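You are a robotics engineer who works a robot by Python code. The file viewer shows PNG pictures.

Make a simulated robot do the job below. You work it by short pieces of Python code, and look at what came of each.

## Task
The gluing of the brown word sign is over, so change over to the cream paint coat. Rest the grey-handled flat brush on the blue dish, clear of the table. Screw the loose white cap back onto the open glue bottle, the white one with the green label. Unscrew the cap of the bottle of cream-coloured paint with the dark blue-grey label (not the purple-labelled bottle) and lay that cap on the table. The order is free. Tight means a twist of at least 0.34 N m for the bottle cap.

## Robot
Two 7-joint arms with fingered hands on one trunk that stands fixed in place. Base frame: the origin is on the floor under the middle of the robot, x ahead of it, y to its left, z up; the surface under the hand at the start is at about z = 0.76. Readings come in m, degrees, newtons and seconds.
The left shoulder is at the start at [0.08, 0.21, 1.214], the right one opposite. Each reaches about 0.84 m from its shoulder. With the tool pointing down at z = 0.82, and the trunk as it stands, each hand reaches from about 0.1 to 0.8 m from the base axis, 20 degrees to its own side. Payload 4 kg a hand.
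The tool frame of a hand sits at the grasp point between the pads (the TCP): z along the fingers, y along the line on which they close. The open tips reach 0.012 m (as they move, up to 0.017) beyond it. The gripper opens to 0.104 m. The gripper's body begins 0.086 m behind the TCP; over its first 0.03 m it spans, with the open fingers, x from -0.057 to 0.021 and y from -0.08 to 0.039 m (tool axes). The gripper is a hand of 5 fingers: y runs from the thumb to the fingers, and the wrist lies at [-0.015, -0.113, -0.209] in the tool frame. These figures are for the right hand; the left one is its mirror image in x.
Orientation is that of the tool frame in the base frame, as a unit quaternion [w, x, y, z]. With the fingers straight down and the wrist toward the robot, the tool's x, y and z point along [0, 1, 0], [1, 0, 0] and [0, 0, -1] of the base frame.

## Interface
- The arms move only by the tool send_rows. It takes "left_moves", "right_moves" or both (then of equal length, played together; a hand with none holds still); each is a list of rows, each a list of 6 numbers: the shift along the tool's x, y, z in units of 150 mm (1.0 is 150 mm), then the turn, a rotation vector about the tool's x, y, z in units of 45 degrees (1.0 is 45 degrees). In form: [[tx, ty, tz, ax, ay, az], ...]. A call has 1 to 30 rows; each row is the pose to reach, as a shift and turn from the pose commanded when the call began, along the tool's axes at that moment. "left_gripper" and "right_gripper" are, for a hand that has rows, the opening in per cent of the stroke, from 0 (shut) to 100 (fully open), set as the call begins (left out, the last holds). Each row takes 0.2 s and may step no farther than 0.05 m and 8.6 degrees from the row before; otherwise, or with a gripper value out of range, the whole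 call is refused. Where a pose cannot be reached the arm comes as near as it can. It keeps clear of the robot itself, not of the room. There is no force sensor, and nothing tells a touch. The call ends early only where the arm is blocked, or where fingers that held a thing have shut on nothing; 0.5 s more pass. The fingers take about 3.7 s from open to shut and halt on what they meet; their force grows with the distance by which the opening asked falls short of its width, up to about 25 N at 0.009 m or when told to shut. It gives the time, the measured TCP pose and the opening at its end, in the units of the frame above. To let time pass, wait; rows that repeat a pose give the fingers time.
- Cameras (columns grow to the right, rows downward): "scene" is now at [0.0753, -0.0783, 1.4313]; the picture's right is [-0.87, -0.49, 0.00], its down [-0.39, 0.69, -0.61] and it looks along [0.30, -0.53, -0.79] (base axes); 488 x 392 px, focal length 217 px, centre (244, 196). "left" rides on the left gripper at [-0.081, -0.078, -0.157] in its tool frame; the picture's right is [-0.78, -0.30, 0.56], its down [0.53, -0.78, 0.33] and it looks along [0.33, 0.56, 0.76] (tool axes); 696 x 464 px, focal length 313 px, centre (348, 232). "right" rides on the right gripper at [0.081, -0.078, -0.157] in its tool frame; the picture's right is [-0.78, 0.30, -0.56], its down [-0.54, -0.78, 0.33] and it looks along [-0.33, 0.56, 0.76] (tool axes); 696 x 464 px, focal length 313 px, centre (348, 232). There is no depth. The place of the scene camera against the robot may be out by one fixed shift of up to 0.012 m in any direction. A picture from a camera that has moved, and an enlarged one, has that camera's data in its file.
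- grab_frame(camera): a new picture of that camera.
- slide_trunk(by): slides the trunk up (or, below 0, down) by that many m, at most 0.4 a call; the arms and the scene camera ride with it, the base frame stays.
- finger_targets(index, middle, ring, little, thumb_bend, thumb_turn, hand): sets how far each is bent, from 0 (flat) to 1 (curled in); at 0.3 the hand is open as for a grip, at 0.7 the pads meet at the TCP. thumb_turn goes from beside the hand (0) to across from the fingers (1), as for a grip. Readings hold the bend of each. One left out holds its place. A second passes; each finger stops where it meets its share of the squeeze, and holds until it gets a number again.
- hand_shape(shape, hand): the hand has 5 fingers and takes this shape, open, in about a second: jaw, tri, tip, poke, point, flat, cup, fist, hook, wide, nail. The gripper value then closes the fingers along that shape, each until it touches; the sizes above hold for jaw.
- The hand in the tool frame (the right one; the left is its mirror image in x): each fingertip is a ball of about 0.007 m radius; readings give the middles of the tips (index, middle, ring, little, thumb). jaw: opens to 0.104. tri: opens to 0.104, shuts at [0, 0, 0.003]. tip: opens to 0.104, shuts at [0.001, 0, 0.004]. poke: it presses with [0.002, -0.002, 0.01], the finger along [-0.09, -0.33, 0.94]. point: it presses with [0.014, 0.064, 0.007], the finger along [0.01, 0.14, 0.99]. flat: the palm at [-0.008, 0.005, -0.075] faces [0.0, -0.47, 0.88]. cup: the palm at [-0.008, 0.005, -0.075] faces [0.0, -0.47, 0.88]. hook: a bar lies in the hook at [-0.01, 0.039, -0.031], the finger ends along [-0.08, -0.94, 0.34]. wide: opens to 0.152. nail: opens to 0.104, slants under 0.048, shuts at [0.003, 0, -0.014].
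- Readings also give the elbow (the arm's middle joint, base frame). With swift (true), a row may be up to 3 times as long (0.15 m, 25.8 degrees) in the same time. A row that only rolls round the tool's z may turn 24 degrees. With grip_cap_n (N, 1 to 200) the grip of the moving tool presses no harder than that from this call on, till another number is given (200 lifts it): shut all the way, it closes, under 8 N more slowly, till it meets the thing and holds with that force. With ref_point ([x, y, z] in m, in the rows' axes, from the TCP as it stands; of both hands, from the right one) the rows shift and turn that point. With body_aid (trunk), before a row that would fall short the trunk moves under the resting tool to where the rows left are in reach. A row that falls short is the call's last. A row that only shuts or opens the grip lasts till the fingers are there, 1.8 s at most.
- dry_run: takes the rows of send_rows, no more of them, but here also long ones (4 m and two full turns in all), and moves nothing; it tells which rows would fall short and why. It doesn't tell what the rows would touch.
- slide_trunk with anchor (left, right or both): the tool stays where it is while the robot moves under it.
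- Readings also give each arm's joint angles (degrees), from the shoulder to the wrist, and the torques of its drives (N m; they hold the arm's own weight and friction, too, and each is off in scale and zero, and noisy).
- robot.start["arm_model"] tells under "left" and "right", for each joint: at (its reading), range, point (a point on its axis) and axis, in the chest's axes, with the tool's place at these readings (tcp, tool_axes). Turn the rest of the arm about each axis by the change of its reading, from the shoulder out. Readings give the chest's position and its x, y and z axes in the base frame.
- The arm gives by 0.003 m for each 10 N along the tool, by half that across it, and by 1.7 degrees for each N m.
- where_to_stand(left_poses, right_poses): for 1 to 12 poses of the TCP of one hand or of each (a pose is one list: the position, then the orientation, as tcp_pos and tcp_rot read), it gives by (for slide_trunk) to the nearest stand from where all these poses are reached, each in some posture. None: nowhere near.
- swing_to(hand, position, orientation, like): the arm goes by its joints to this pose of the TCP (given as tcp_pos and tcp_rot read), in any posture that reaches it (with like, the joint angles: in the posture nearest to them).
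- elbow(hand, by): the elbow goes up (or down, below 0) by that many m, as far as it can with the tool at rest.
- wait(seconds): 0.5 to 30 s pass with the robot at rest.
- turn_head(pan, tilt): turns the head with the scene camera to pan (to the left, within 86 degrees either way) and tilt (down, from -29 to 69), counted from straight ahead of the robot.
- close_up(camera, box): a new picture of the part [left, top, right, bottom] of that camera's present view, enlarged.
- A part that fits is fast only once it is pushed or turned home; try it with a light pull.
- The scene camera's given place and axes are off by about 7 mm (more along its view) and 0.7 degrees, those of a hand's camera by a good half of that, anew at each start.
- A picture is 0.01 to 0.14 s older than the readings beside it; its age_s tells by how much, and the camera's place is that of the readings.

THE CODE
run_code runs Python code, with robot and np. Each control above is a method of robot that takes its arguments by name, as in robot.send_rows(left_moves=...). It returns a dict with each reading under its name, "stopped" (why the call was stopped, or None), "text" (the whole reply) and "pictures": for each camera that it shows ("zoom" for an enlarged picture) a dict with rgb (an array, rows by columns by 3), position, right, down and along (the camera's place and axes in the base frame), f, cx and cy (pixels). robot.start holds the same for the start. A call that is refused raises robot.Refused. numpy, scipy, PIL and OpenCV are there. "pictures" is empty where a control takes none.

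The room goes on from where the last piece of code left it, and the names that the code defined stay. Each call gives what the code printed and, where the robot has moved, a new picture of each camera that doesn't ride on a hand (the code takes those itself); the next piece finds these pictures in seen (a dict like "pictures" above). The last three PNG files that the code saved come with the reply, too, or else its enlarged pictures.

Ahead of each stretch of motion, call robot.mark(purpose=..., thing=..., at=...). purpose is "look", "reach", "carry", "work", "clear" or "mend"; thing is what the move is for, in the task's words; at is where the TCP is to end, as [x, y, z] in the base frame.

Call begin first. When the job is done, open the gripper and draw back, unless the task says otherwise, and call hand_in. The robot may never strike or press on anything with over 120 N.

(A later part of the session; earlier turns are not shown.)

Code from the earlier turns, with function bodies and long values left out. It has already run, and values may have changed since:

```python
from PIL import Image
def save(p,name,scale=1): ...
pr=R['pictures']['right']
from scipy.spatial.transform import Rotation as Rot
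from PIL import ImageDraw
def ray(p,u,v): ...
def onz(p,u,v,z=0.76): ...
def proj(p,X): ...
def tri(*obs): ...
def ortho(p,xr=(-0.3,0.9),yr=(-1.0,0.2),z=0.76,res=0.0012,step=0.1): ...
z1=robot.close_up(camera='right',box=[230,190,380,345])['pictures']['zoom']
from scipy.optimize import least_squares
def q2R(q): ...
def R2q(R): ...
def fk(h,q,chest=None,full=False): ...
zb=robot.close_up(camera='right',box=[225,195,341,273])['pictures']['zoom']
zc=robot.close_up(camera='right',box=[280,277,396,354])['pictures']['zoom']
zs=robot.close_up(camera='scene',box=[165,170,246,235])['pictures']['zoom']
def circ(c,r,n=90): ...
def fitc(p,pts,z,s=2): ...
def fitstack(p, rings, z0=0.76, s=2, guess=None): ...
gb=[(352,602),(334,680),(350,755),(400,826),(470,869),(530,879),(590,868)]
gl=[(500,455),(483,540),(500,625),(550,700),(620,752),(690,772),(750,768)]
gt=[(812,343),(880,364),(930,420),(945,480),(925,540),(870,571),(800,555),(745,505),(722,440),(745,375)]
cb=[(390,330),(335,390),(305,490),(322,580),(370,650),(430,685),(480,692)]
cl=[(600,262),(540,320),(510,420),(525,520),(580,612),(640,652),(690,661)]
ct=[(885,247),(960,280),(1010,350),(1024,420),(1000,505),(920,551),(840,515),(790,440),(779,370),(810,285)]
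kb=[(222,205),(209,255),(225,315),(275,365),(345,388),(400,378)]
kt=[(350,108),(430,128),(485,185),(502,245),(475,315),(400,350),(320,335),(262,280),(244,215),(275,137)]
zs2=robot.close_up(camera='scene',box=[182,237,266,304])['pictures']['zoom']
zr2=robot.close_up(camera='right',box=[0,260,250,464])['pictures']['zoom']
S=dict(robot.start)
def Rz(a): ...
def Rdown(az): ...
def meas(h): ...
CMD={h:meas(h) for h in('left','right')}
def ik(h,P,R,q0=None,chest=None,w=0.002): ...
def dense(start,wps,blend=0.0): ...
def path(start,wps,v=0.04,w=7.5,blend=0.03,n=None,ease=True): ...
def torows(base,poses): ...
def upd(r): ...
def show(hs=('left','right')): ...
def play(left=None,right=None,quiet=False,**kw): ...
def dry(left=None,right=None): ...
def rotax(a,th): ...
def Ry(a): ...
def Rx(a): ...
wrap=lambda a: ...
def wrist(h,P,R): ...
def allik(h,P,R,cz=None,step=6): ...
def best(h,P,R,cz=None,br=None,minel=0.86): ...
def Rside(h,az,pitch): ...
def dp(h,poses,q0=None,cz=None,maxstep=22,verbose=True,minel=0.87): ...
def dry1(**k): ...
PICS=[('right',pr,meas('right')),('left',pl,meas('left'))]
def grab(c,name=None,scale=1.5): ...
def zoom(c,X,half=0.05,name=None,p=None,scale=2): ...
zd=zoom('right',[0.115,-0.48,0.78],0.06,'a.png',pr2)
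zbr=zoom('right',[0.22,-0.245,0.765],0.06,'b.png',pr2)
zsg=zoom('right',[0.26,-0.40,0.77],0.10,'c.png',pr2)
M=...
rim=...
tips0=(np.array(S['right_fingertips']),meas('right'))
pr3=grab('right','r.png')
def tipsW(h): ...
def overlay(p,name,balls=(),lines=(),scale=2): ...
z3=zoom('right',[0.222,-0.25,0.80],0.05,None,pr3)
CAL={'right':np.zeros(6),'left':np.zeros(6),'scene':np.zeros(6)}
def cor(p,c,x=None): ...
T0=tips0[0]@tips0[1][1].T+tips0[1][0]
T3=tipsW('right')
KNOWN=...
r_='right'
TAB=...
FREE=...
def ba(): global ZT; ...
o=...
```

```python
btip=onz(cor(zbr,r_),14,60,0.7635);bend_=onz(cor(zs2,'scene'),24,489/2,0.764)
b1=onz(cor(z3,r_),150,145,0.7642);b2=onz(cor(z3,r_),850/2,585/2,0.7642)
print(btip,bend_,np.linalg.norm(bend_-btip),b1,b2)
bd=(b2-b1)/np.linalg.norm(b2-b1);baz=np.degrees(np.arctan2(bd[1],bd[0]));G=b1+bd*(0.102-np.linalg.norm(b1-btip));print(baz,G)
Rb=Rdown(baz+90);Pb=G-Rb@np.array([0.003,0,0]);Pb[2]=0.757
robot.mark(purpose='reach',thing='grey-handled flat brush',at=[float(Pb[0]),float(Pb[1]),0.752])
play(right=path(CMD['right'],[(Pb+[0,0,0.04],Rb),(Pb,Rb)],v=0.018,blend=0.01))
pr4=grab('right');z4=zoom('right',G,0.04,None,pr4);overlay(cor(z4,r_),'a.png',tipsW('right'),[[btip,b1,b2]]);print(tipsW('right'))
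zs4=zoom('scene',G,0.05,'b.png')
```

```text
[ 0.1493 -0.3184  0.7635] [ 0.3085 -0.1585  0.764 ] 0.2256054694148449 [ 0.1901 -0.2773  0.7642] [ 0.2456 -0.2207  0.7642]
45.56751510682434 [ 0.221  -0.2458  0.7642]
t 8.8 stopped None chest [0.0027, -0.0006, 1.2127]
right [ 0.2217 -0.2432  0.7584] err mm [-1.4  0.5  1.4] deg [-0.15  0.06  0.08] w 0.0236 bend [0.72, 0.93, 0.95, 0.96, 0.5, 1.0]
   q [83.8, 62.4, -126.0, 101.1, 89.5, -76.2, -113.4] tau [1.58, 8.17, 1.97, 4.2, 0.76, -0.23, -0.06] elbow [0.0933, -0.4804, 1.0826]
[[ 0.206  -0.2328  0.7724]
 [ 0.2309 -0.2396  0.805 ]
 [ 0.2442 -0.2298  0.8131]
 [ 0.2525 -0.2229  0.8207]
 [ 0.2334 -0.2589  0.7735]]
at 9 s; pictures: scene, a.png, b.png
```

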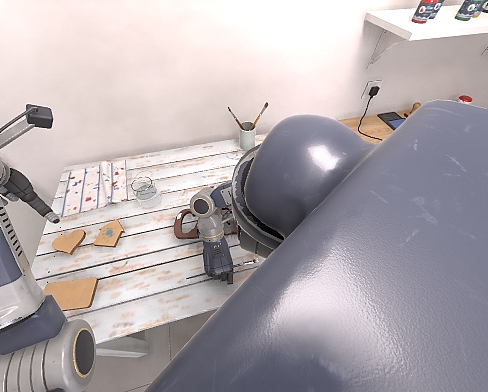

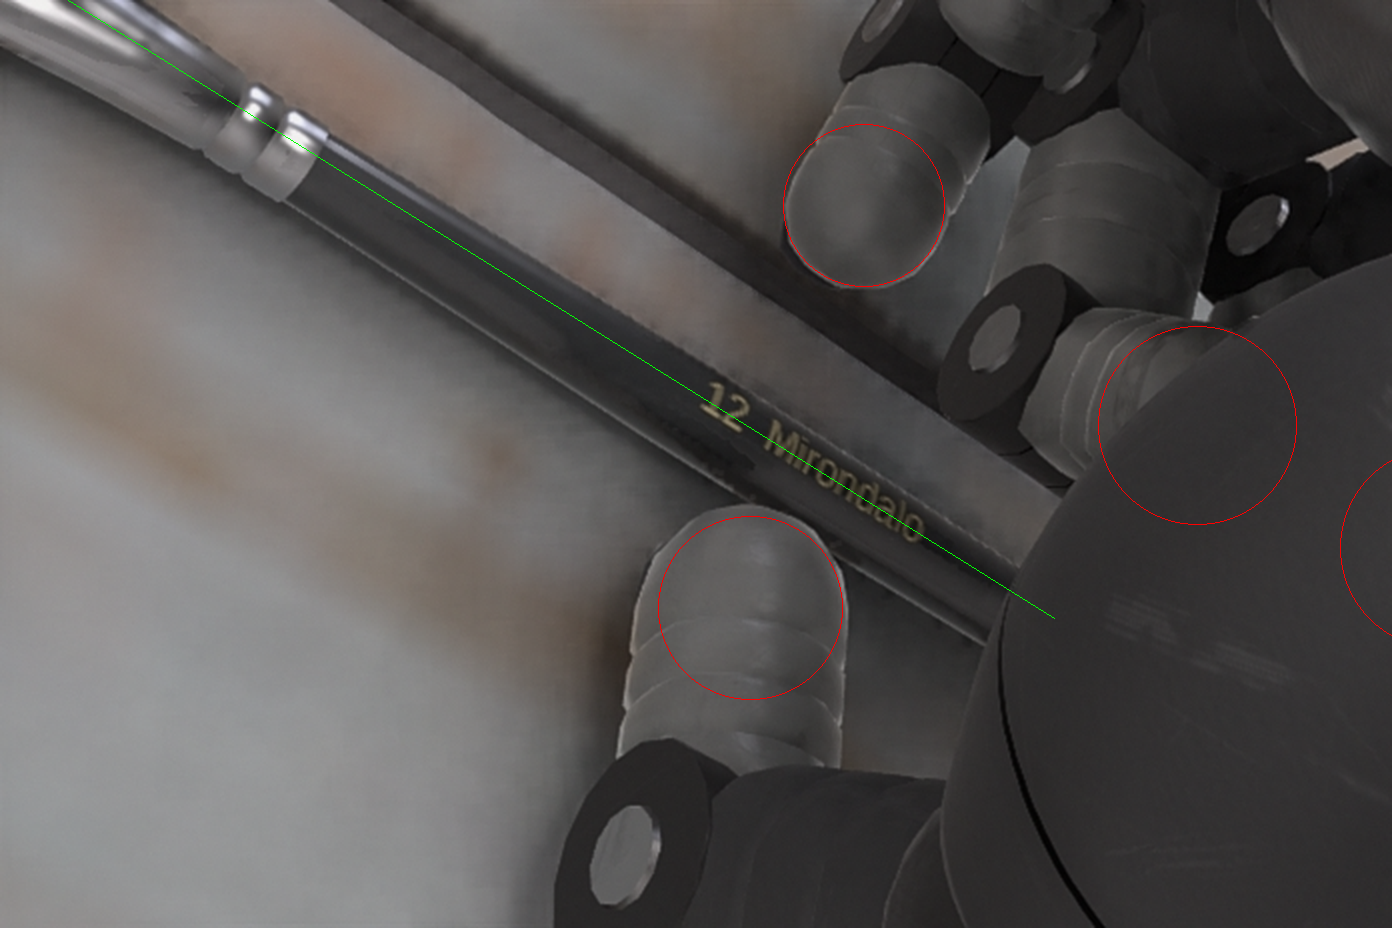

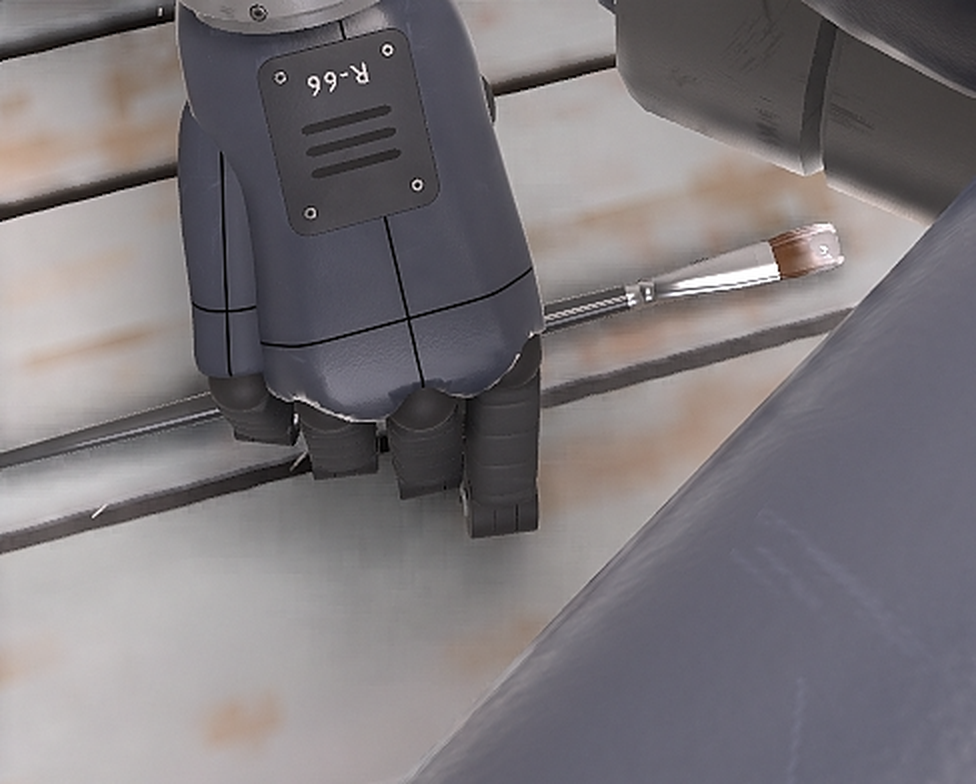

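```python
T4=tipsW('right');KNOWN+=[(r_,z4,(864/2,208/2),T4[0]),(r_,z4,(745/2,606/2),T4[4])]
FREE[4].append((r_,z4,308/2,170/2));FREE[5].append((r_,z4,726/2,408/2));TAB[3].append((r_,z4,497/2,455/2));ba()
Pb2=Pb+np.array([0.0015,-0.0007,-0.0068])
play(right=path(CMD['right'],[(Pb2,Rb)],v=0.005));print(tipsW('right')[[0,4]],S['right_fingertips'])
```

```text
rms [np.float64(0.46), np.float64(0.49), np.float64(0.38)]
right [-0.0037  0.003   0.0047 -0.003  -0.0056 -0.0006] [0.0006 0.0005 0.0008 0.0015 0.0021 0.002 ]
left [-0. -0. -0.  0. -0.  0.] [0.003 0.003 0.003 0.005 0.005 0.005]
scene [ 0.0053  0.0073 -0.0035 -0.0069 -0.0023 -0.0138] [0.0043 0.0051 0.0034 0.0066 0.0056 0.0063]
table 0.7571849085063762 0.0017217259716706854
t 9.6 stopped None chest [0.0014, -0.0012, 1.2128]
right [ 0.2222 -0.2445  0.7521] err mm [-2.4 -0.1  1.9] deg [0.   0.   0.08] w 0.024 bend [0.72, 0.93, 0.95, 0.96, 0.5, 1.0]
   q [83.6, 61.8, -126.2, 99.8, 89.4, -76.0, -114.2] tau [1.02, 8.15, 2.17, 2.84, 0.25, 0.04, -0.16] elbow [0.0955, -0.4796, 1.082]
[[ 0.2065 -0.2341  0.7661]
 [ 0.2339 -0.2603  0.7672]] [[0.0036, 0.0185, -0.014], [-0.0089, -0.0041, -0.0466], [-0.0252, -0.0068, -0.0548], [-0.0359, -0.0079, -0.0624], [0.0031, -0.0194, -0.0151]]
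at 10 s; pictures: scene
```

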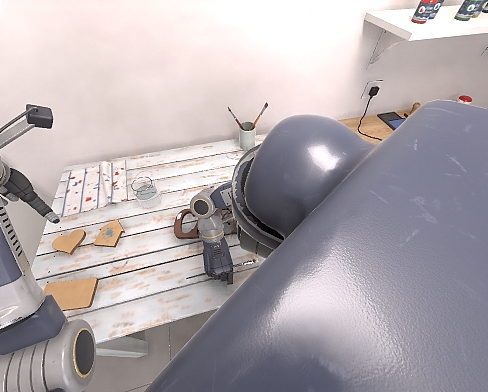

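```python
play(right=[CMD['right']],right_gripper=0,grip_cap_n=5);print(S['right_fingertips'])
z5=zoom('right',G,0.04,'a.png')
```

```text
t 11.5 stopped None chest [0.0015, -0.0013, 1.2127]
right [ 0.222  -0.2431  0.7525] err mm [-2.6  1.3  2.3] deg [0.06 0.15 0.08] w 0.0052 bend [0.75, 0.96, 0.98, 0.99, 0.5, 1.0]
   q [83.7, 61.8, -126.3, 99.9, 89.4, -76.1, -114.3] tau [1.22, 8.77, 2.17, 3.33, 0.22, 0.04, -0.13] elbow [0.0964, -0.4798, 1.0837]
[[0.0039, 0.0072, -0.0144], [-0.0093, -0.0026, -0.0524], [-0.025, -0.0067, -0.0587], [-0.0363, -0.0075, -0.0654], [0.0016, -0.0101, -0.016]]
at 11 s; pictures: scene, a.png
```

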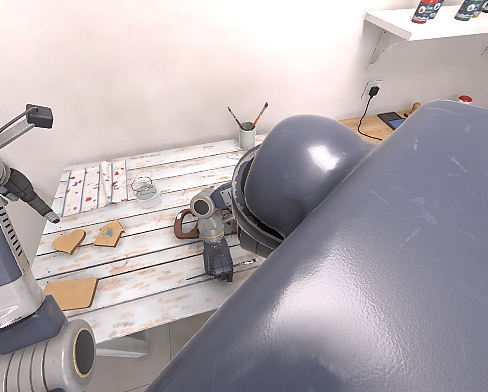

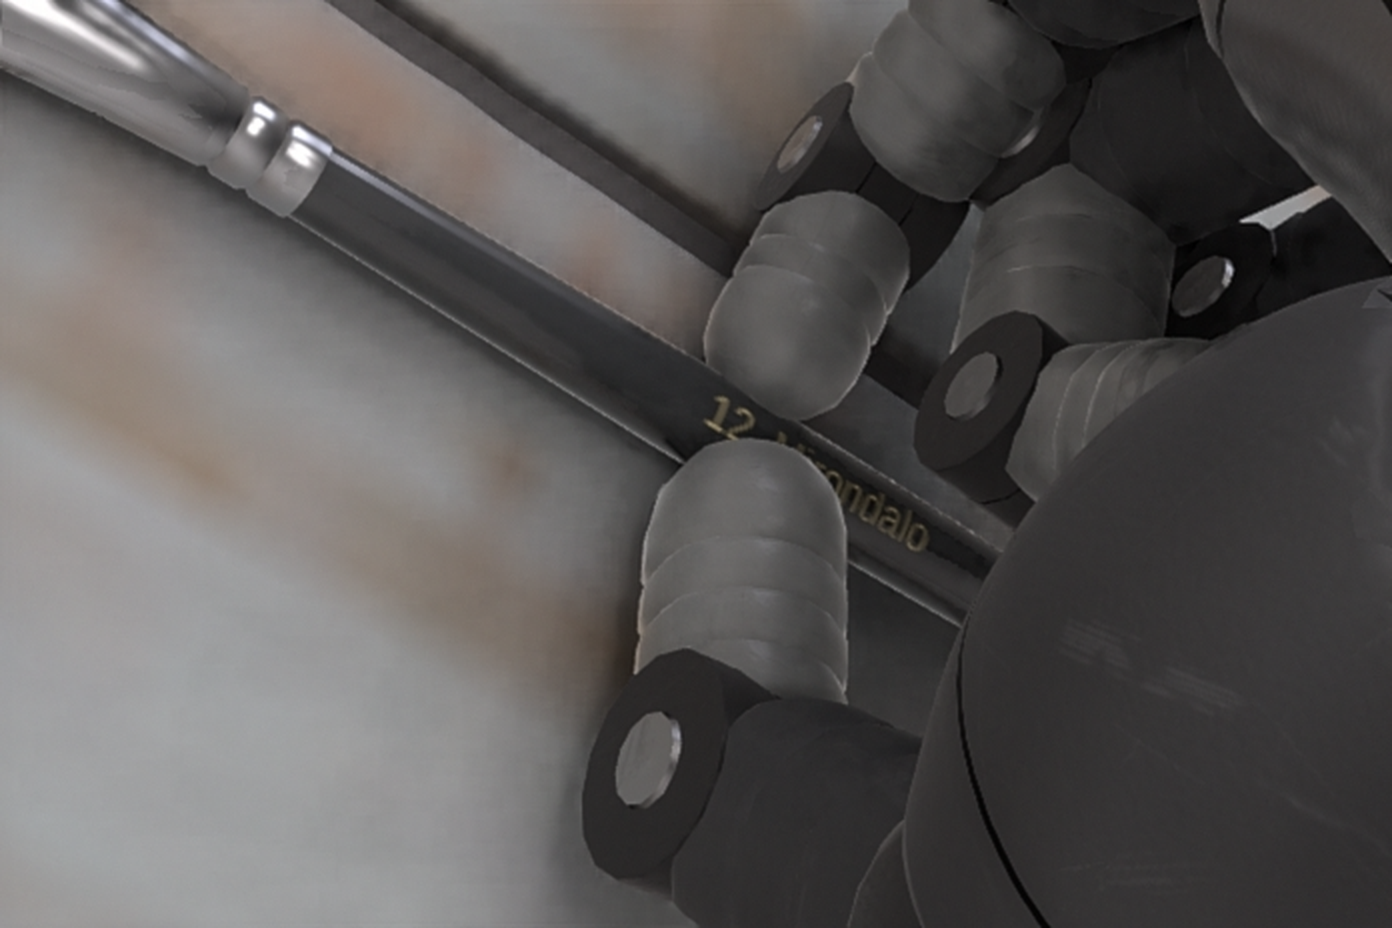

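```python
for z in(0.785,0.79,0.80):print(fitc(cor(zd,r_),rim,z))
robot.mark(purpose='carry',thing='grey-handled flat brush',at=[0.115,-0.483,0.785])
play(right=path(CMD['right'],[(Pb2+[0,0,0.04],Rb)],v=0.008,ease=False));print(S['right_fingertips'])
z5=zoom('right',G+[0,0,0.04],0.04,'a.png');grab('right','r.png')
for az in(135,120,105):
    dry1(right=[([0.2,-0.29,0.84],Rdown(135)),([0.125,-0.46,0.84],Rdown(az)),([0.115,-0.483,0.785],Rdown(az)),([0.125,-0.483,0.85],Rdown(az)),([0.43,-0.38,0.88],Rdown(126)),([0.44,-0.395,0.775],Rdown(126))])
```

```text
(array([ 0.1148, -0.481 ,  0.0444]), np.float64(0.0004711577571050729))
(array([ 0.1165, -0.4818,  0.0437]), np.float64(0.00046368059172723075))
(array([ 0.1197, -0.4833,  0.0423]), np.float64(0.0004487262609011722))
t 13.1 stopped None chest [0.0029, -0.0023, 1.214]
right [ 0.2222 -0.2436  0.7895] err mm [-2.4  0.8 -0.7] deg [-0.11 -0.04 -0.03] w 0.0032 bend [0.75, 1.0, 1.0, 1.0, 0.5, 1.0]
   q [84.4, 66.0, -123.3, 105.9, 92.4, -78.4, -111.0] tau [1.32, 8.68, 2.0, 3.99, 0.76, -0.31, -0.04] elbow [0.0903, -0.4909, 1.1015]
[[0.0043, 0.0075, -0.014], [-0.0082, -0.0023, -0.0568], [-0.0251, -0.0063, -0.064], [-0.0371, -0.006, -0.0687], [0.0034, -0.01, -0.016]]
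every row is in reach
every row is in reach
every row is in reach
at 13 s; pictures: scene, a.png, r.png
```

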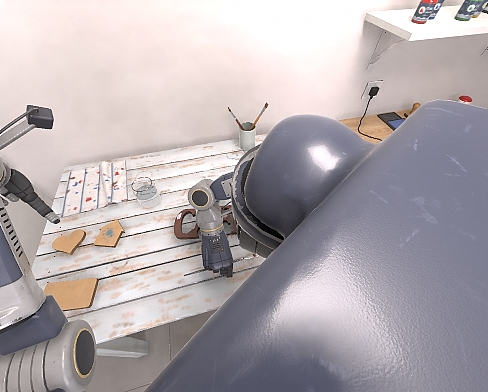

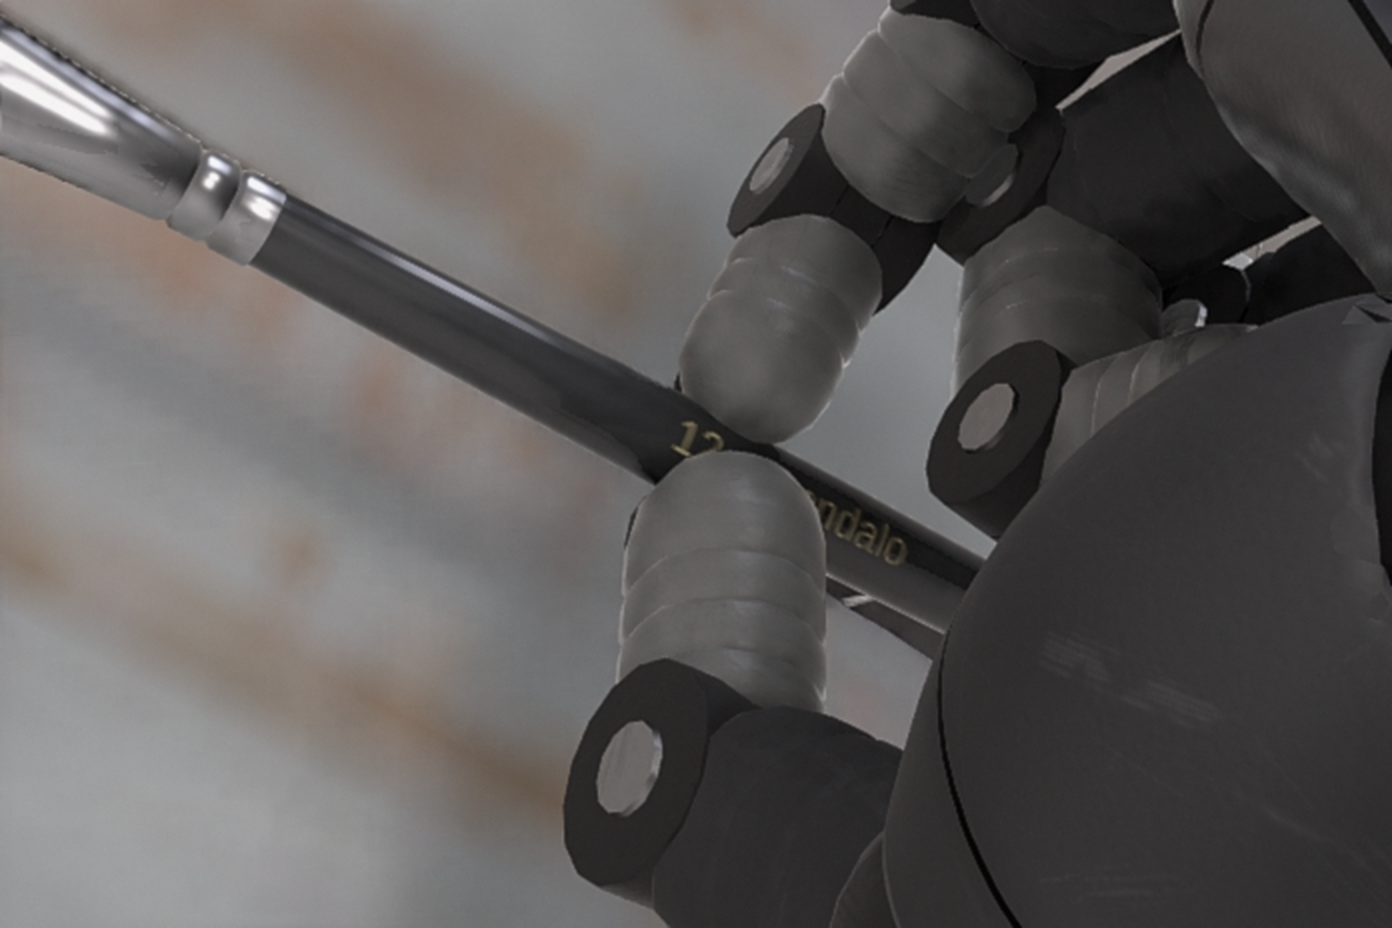

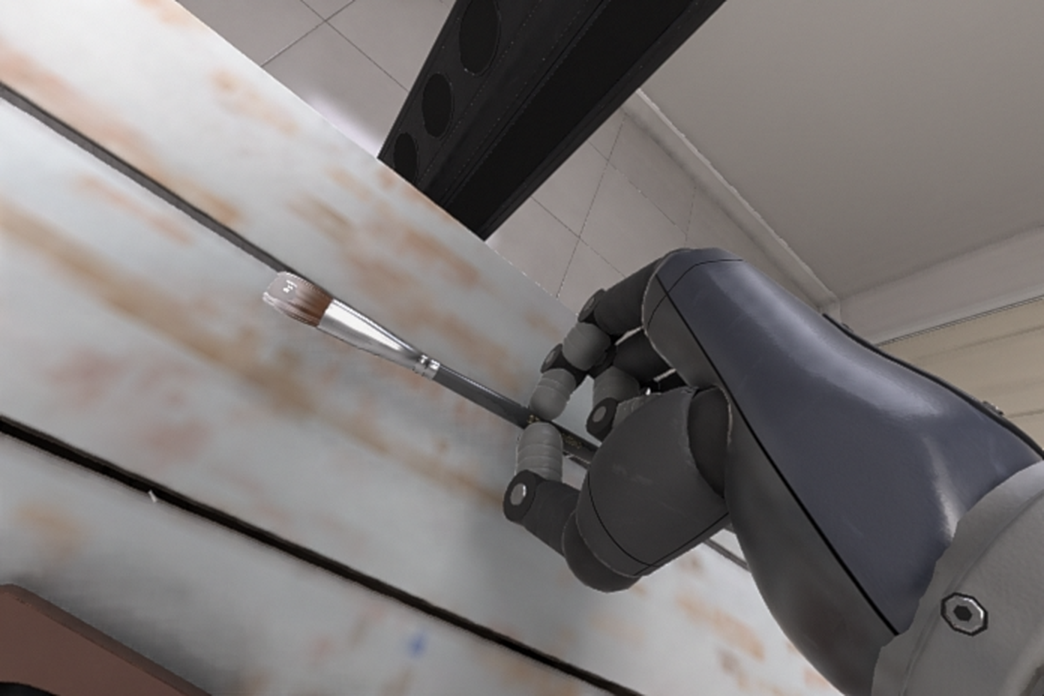

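```python
pr5=PICS[-1][1];zs5=zoom('scene',G+[0,0,0.04],0.12,'b.png')
```

```text
at 13 s; pictures: b.png
```

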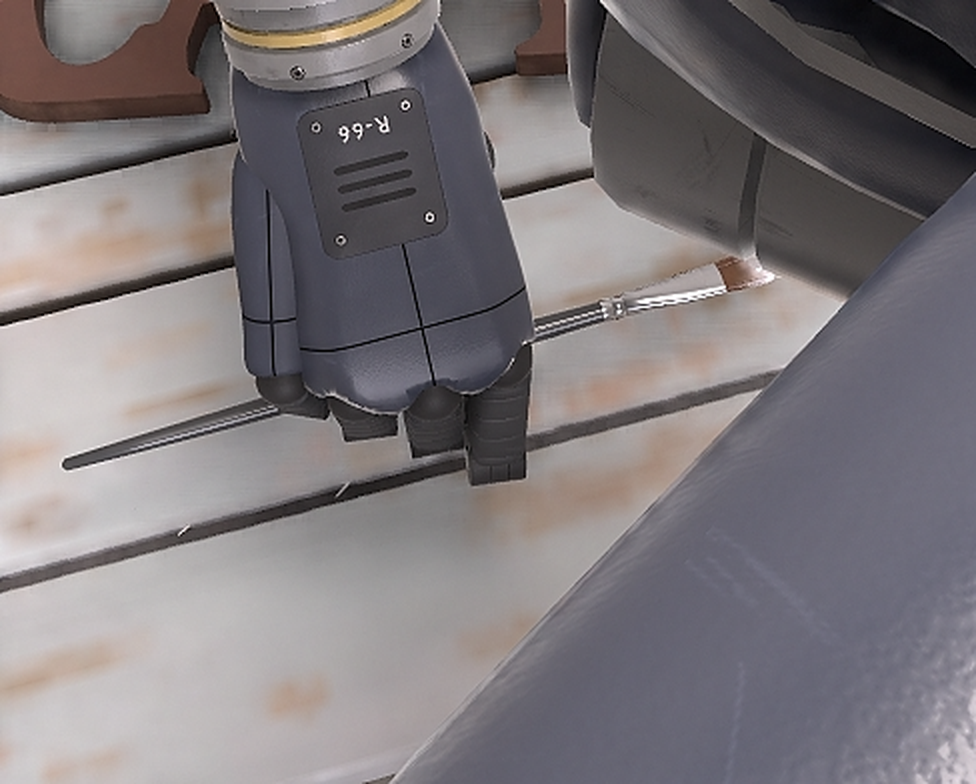

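```python
c5=cor(zs5,'scene');f1=tri((cor(z5,r_),268/2,231/2),(c5,603/2,311/2));f2=tri((cor(pr5,r_),326/1.5,312/1.5),(c5,722/2,277/2));print(f1,f2)
p,r=meas('right');print(r.T@(f1[0]-p),r.T@(f2[0]-p))
dd=(f1[0]-f2[0]);print('tilt',np.degrees(np.arcsin(dd[2]/np.linalg.norm(dd))))
Rd=Rdown(126)
play(right=path(CMD['right'],[([0.21,-0.27,0.83],Rb),([0.135,-0.44,0.83],Rdown(128)),([0.1205,-0.479,0.815],Rd)],v=0.022,blend=0.02))
pr6=grab('right');z6=zoom('right',[0.1165,-0.482,0.80],0.06,'a.png',pr6)
```

```text
(array([ 0.1926, -0.2792,  0.7956]), [0.0008, 0.0008]) (array([ 0.1654, -0.3089,  0.7931]), [0.0004, 0.0004])
[ 0.0461 -0.0038 -0.006 ] [ 0.0864 -0.0052 -0.0036]
tilt 3.4468809044783932
t 16.4 stopped None chest [0.0019, -0.0021, 1.2077]
right [ 0.1181 -0.4773  0.8165] err mm [-2.4  1.7  1.5] deg [-0.15 -0.29  0.36] w 0.0032 bend [0.75, 1.0, 1.0, 1.0, 0.5, 1.0]
   q [106.9, 90.9, -131.1, 86.8, 112.5, -81.6, -156.3] tau [1.17, 12.28, 2.25, 1.24, 0.29, -0.63, 0.0] elbow [-0.022, -0.4906, 1.2274]
at 16 s; pictures: scene, a.png
```

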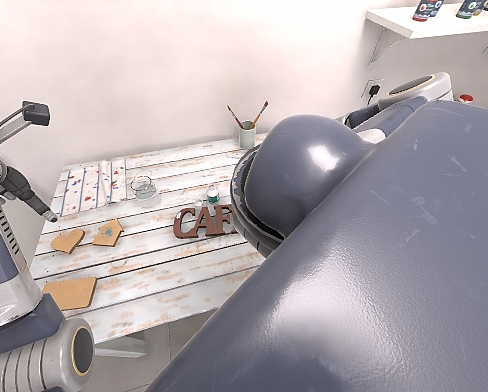

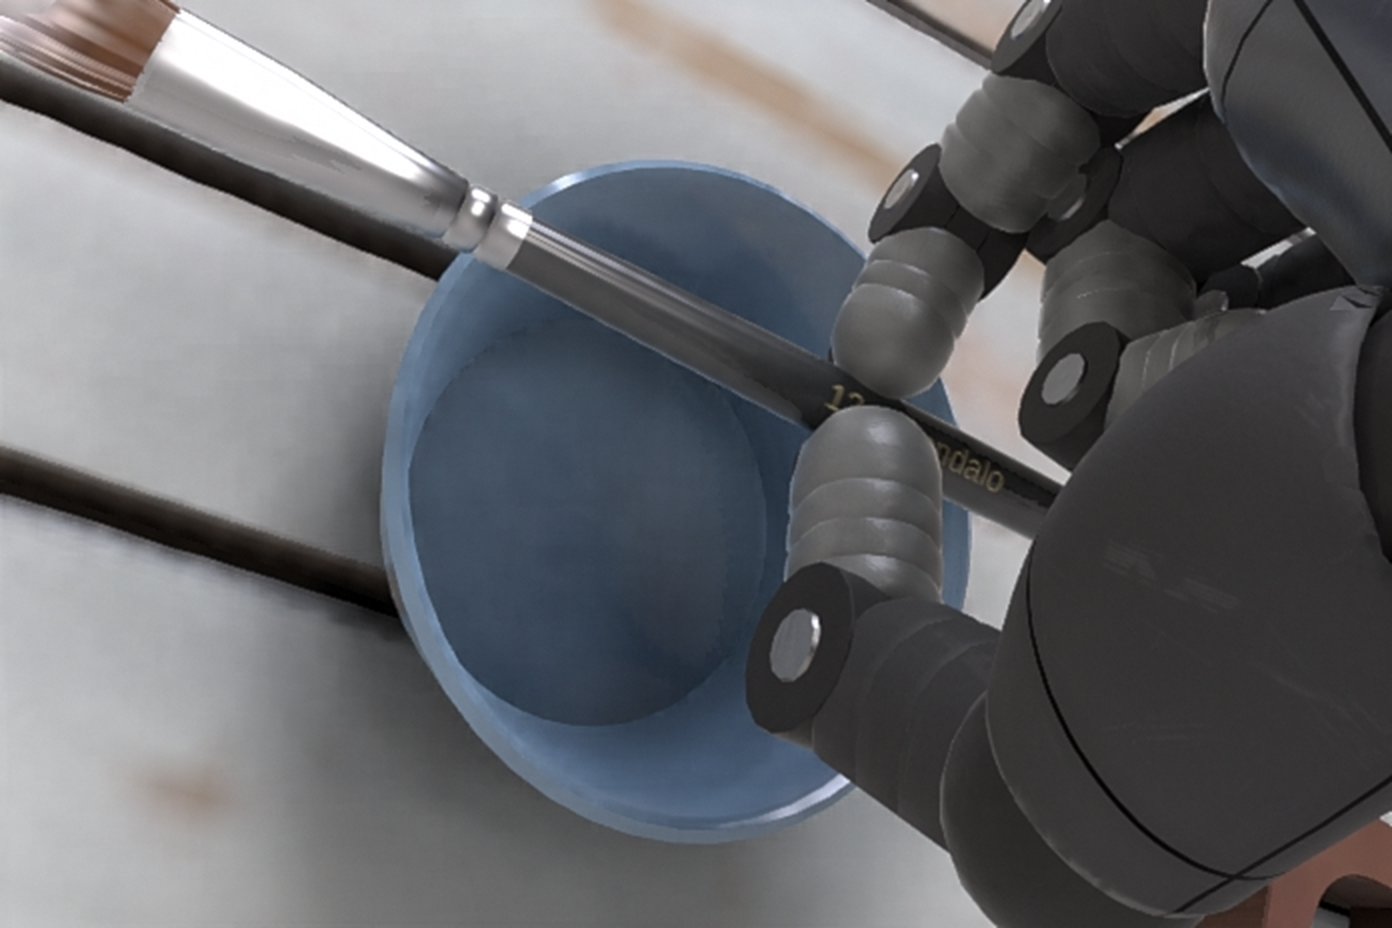

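```python
def fit3(views,g):
    def f(x):
        out=[]
        for p,pts in views:
            P=np.array([onz(p,u/2,v/2,x[2])[:2] for u,v in pts]);out+=list(np.linalg.norm(P-x[:2],axis=1)-x[3])
        return out
    r=least_squares(f,g,x_scale=0.01);return r.x,np.abs(r.fun).max()
TAB[2].append((r_,z6,185/2,792/2));ba()
rim6=[(660,159),(760,181),(850,243),(560,178),(440,276),(395,390),(380,500),(400,612),(480,745),(590,820),(710,843),(800,822),(850,791),(971,560)]
D=fit3([(cor(zd,r_),rim),(cor(z6,r_),rim6)],[0.116,-0.48,0.79,0.044]);print(D)
print(fit3([(cor(zd,r_),[(690,304),(860,355),(951,500),(890,638),(690,715),(500,660),(422,500),(490,365)]),(cor(z6,r_),[(540,317),(440,385),(766,520),(735,410),(720,660),(600,725),(500,697)])],[0.116,-0.48,0.77,0.03]))
p,r=meas('right');print(p+r@[0.004,-0.002,-0.0095])
```

```text
rms [np.float64(0.47), np.float64(23.24), np.float64(0.37)]
right [-0.0027  0.0029  0.0057 -0.0044 -0.0095  0.0014] [0.0006 0.0005 0.0008 0.0016 0.0022 0.0021]
left [ 0. -0. -0. -0.  0. -0.] [0.003 0.003 0.003 0.005 0.005 0.005]
scene [ 0.005   0.0078 -0.0049 -0.009  -0.0029 -0.0145] [0.0043 0.0053 0.0036 0.0069 0.0056 0.0063]
table 0.7532284410335972 0.0018712891497995523
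(array([ 0.1187, -0.483 ,  0.7946,  0.043 ]), np.float64(0.0012297123188508494))
(array([ 0.1182, -0.4831,  0.7625,  0.0289]), np.float64(0.0007714946155471282))
[ 0.116  -0.4813  0.826 ]
at 16 s; pictures: none, as the robot has not moved
```

```python
TAB[2].pop();TAB.append([(r_,z6,190/2,792/2),(r_,zd,105/2,734/2)]);ba()
D=fit3([(cor(zd,r_),rim),(cor(z6,r_),rim6)],[0.116,-0.48,0.79,0.044]);print(D)
print(fit3([(cor(zd,r_),[(690,304),(860,355),(951,500),(890,638),(690,715),(500,660),(422,500),(490,365)]),(cor(z6,r_),[(540,317),(440,385),(766,520),(735,410),(720,660),(600,725),(500,697)])],[0.116,-0.48,0.77,0.03]))
```

```text
rms [np.float64(0.48), np.float64(0.51), np.float64(0.4)]
right [-0.0038  0.0029  0.0047 -0.0029 -0.0053 -0.0016] [0.0005 0.0005 0.0008 0.0015 0.0018 0.0019]
left [ 0. -0.  0. -0. -0. -0.] [0.003 0.003 0.003 0.005 0.005 0.005]
scene [ 0.0054  0.0073 -0.0032 -0.0067 -0.0022 -0.0141] [0.0043 0.005  0.0034 0.0066 0.0056 0.0062]
table 0.7577597812476525 0.0014211040073717706
(array([ 0.1186, -0.4831,  0.7943,  0.0432]), np.float64(0.0010797490885034525))
(array([ 0.1182, -0.483 ,  0.7621,  0.029 ]), np.float64(0.000731948835352856))
at 16 s; pictures: none, as the robot has not moved
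```

```python
DC=D[0];Rp=Rd@Ry(3.5)
off=meas('right')[0]-CMD['right'][0]
Pp=np.array([DC[0],DC[1],DC[2]+0.0046])-0.008*Rd[:,0]-Rp@[0.004,-0.002,-0.0095]-off
print(Pp);dry1(right=[(Pp,Rp)])
robot.mark(purpose='carry',thing='grey-handled flat brush',at=[float(x) for x in Pp])
play(right=path(CMD['right'],[(Pp+[0,0,0.01],Rp),(Pp,Rp)],v=0.007,blend=0.005))
z7=zoom('right',[0.1165,-0.482,0.80],0.06,'a.png')
```

```text
[ 0.129  -0.4764  0.7877]
every row is in reach
t 17.8 stopped None chest [0.002, -0.0018, 1.2078]
right [ 0.1271 -0.475   0.7897] err mm [-1.9  1.4  2. ] deg [-0.02 -0.13  0.26] w 0.0035 bend [0.75, 1.0, 1.0, 1.0, 0.5, 1.0]
   q [102.5, 86.6, -132.9, 83.8, 109.5, -80.3, -151.6] tau [0.85, 11.49, 1.99, 0.91, 0.28, -0.35, -0.1] elbow [-0.0004, -0.5019, 1.2052]
at 18 s; pictures: scene, a.png
```

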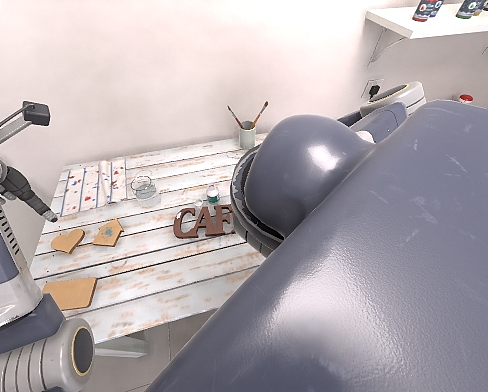

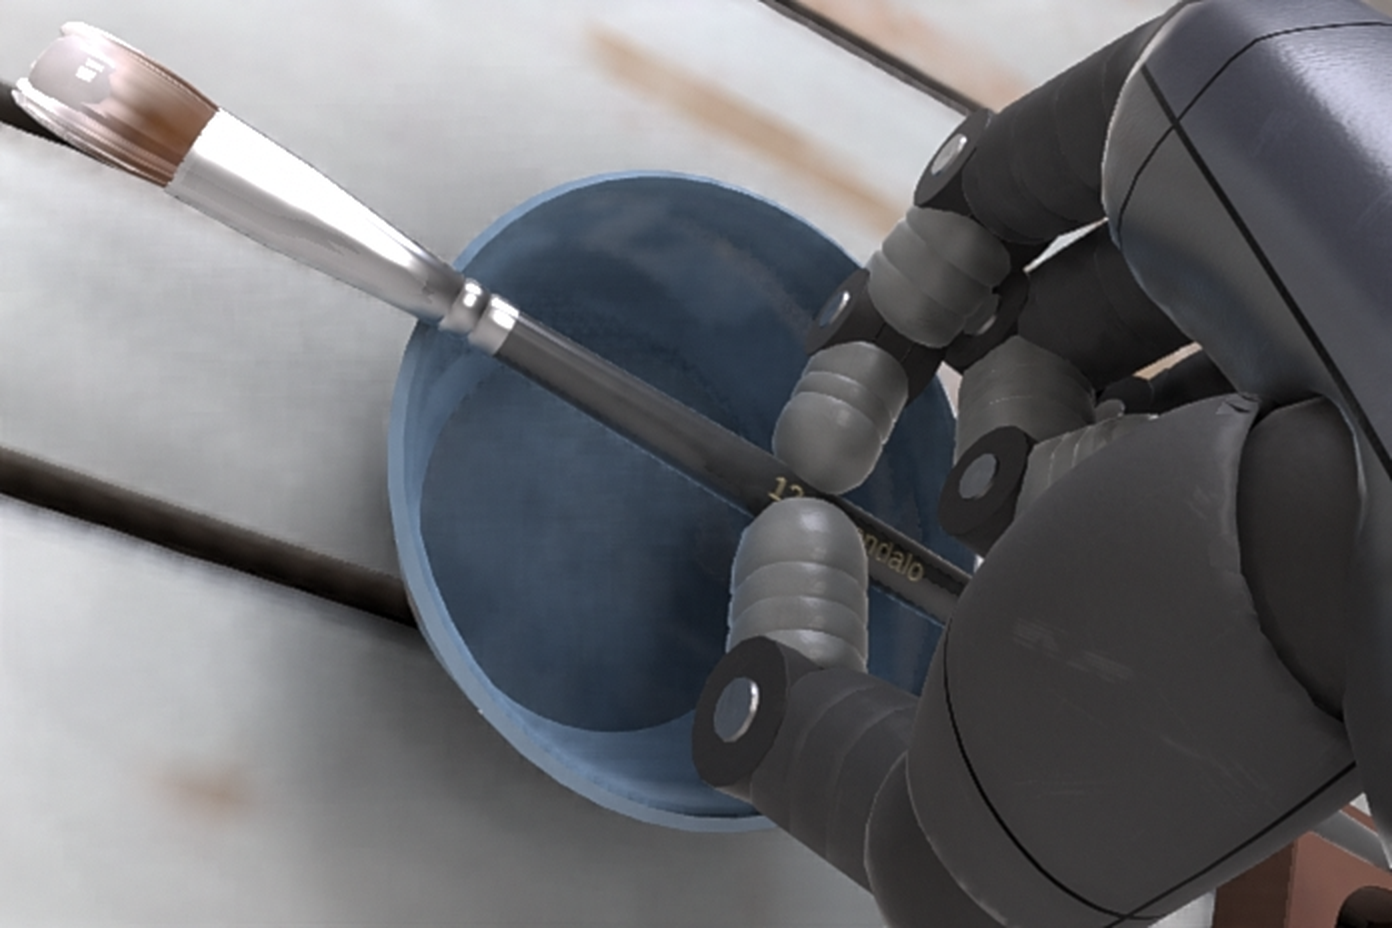

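```python
nrm=lambda p,u,v:np.array([(u/2-p['cx'])/p['f'],(v/2-p['cy'])/p['f']])
print(nrm(z6,179,9),nrm(z7,219,108));print(nrm(z6,129,100),nrm(z7,169,186));print(nrm(z6,518,242),nrm(z7,507,333));print(nrm(z6,992,482),nrm(z7,912,572))
rim7=[(660,170),(760,189),(850,252),(530,197),(405,345),(387,450),(410,600),(480,710),(600,804),(720,832)]
print(fit3([(cor(zd,r_),rim),(cor(z6,r_),rim6),(cor(z7,r_),rim7)],DC),fit3([(cor(z6,r_),rim6),(cor(z7,r_),rim7)],DC));print(tipsW('right')[[0,4]])
```

```text
[-0.4055 -0.097 ] [-0.3871 -0.1265]
[-0.4377 -0.0383] [-0.4235 -0.0697]
[-0.1867  0.0533] [-0.1775  0.0373]
[0.1191 0.2082] [0.1173 0.2112]
(array([ 0.1187, -0.4831,  0.7948,  0.043 ]), np.float64(0.0012796646748535478)) (array([ 0.1188, -0.4849,  0.7974,  0.0423]), np.float64(0.0010744596319003027))
[[ 0.1199 -0.471   0.8039]
 [ 0.131  -0.4845  0.8059]]
at 18 s; pictures: none, as the robot has not moved
```

```python
robot.mark(purpose='clear',thing='grey-handled flat brush',at=[float(Pp[0])+0.01,float(Pp[1])+0.005,0.85])
play(right=[CMD['right']],right_gripper=24)
play(right=path(CMD['right'],[(Pp+[0,0,0.025],Rp),([Pp[0]+0.015,Pp[1]+0.006,0.85],Rd)],v=0.018,blend=0.01))
pr8=grab('right','r.png');z8=zoom('right',[0.1165,-0.482,0.80],0.07,'a.png')
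```

```text
t 19.3 stopped None chest [0.0021, -0.0021, 1.2077]
right [ 0.1275 -0.476   0.7892] err mm [-1.5  0.4  1.5] deg [-0.01 -0.13  0.37] w 0.0248 bend [0.71, 0.93, 0.97, 0.97, 0.5, 1.0]
   q [102.5, 86.5, -132.9, 83.7, 109.5, -80.2, -151.7] tau [1.13, 12.5, 2.36, 1.15, 0.38, -0.74, -0.04] elbow [0.002, -0.4983, 1.2021]
t 20.7 stopped None chest [0.0012, -0.0035, 1.2038]
right [ 0.1431 -0.4695  0.8509] err mm [-0.9  0.9  0.9] deg [-0.22 -0.07  0.11] w 0.0248 bend [0.71, 0.93, 0.95, 0.96, 0.5, 1.0]
   q [105.0, 95.1, -126.9, 90.5, 116.3, -84.8, -152.0] tau [1.34, 12.0, 2.57, 0.81, 0.46, -0.61, -0.08] elbow [-0.0145, -0.4913, 1.2428]
at 21 s; pictures: scene, r.png, a.png
```

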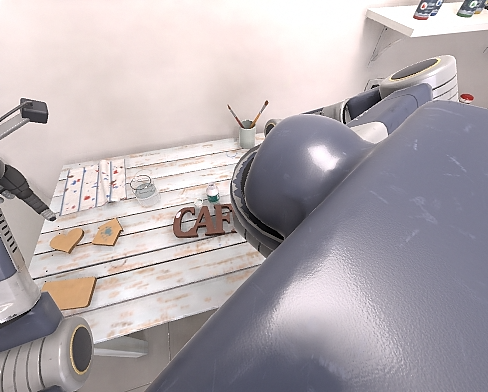

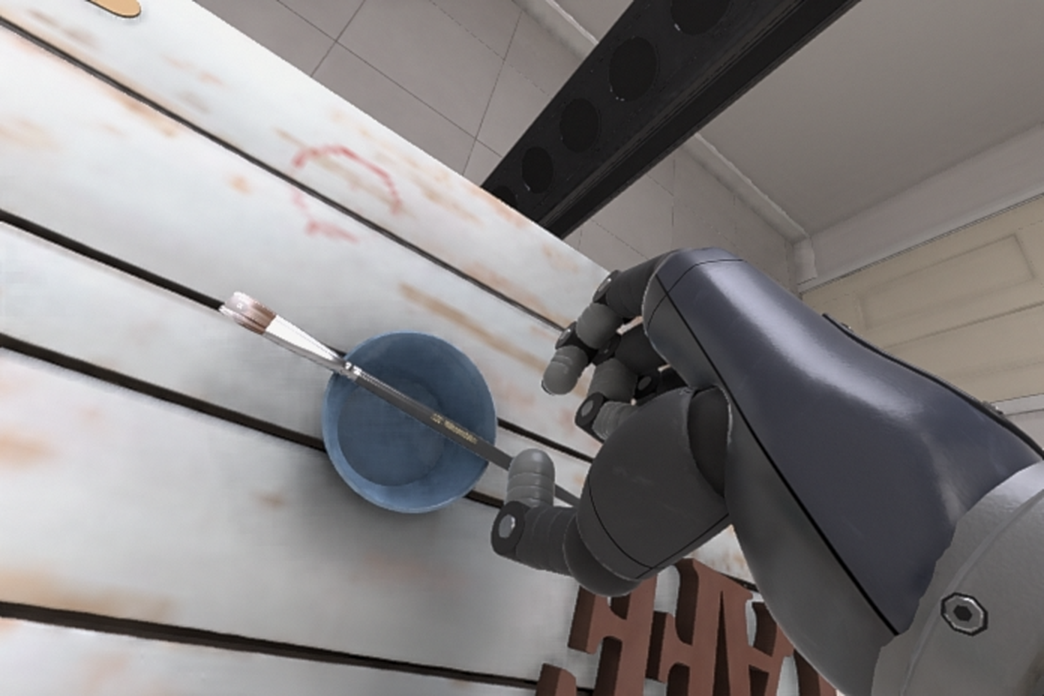

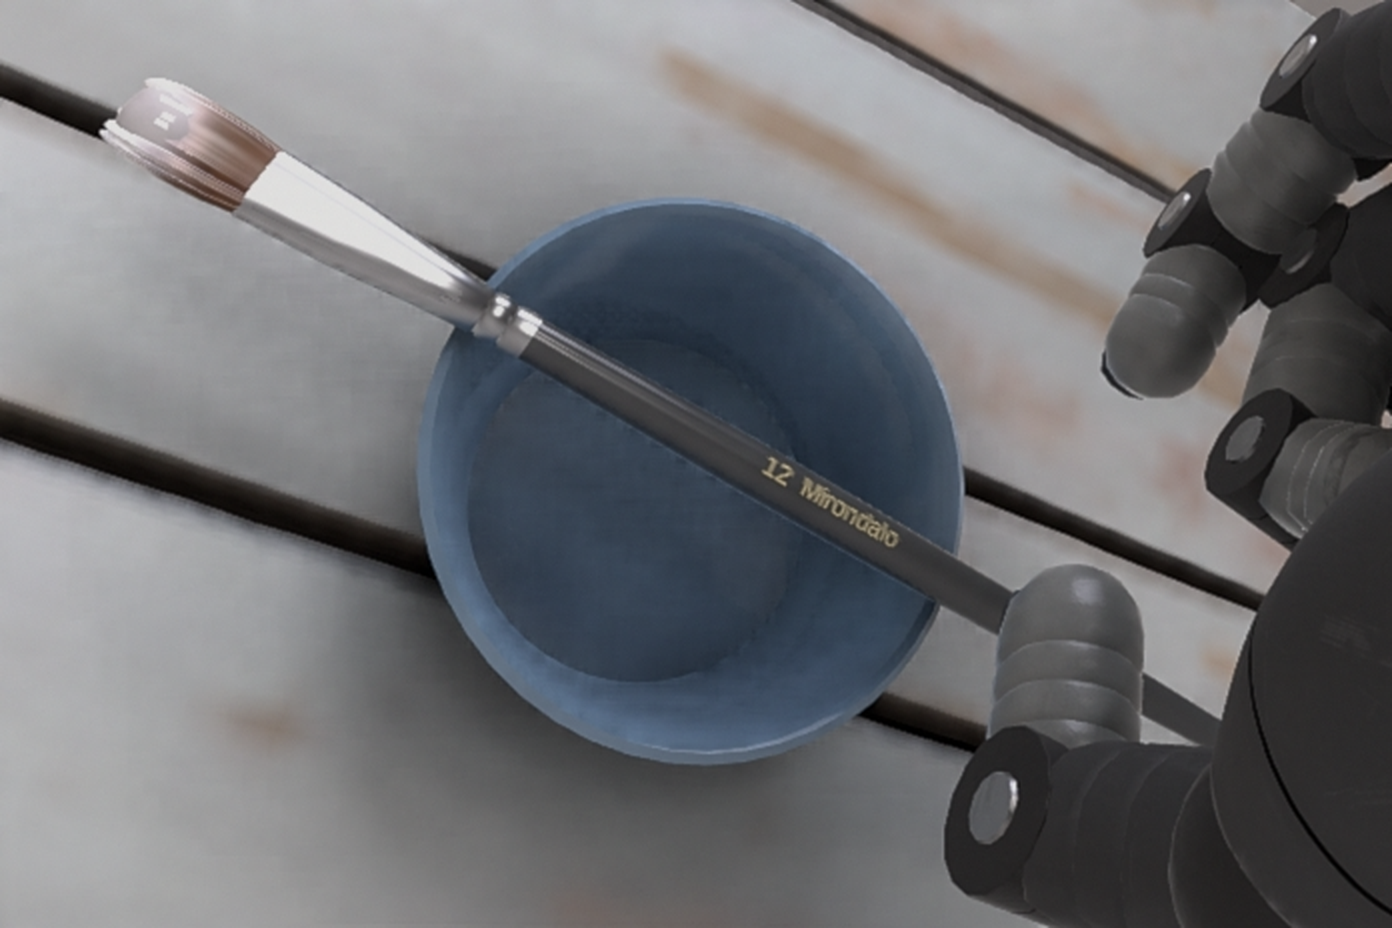

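```python
zbc=cor(zb,r_)
print('glue',fitstack(zbc,[gb,gl,gt],0.760));print('cream',fitstack(cor(zc,r_),[cb,cl,ct],0.760));print('cap',fitstack(zbc,[kb,kt],0.759))
ortho(cor(z1,r_),xr=(0.36,0.50),yr=(-0.48,-0.32),z=0.774,res=0.0002,step=0.02).save('o1.png')
ortho(cor(pr,r_),xr=(0.15,0.55),yr=(-0.65,-0.2),z=0.774,res=0.0005,step=0.05).save('o2.png')
```

```text
glue (array([ 0.4008, -0.4392,  0.0229,  0.0241,  0.0124,  0.8135,  0.8502]), np.float64(0.00047281325722363723))
cream (array([ 0.353 , -0.5513,  0.0228,  0.0232,  0.0154,  0.8107,  0.8533]), np.float64(0.0005641257452525354))
cap (array([ 0.4373, -0.3945,  0.0155,  0.0158,  0.773 ]), np.float64(0.0003036903849120941))
at 21 s; pictures: o1.png, o2.png
```

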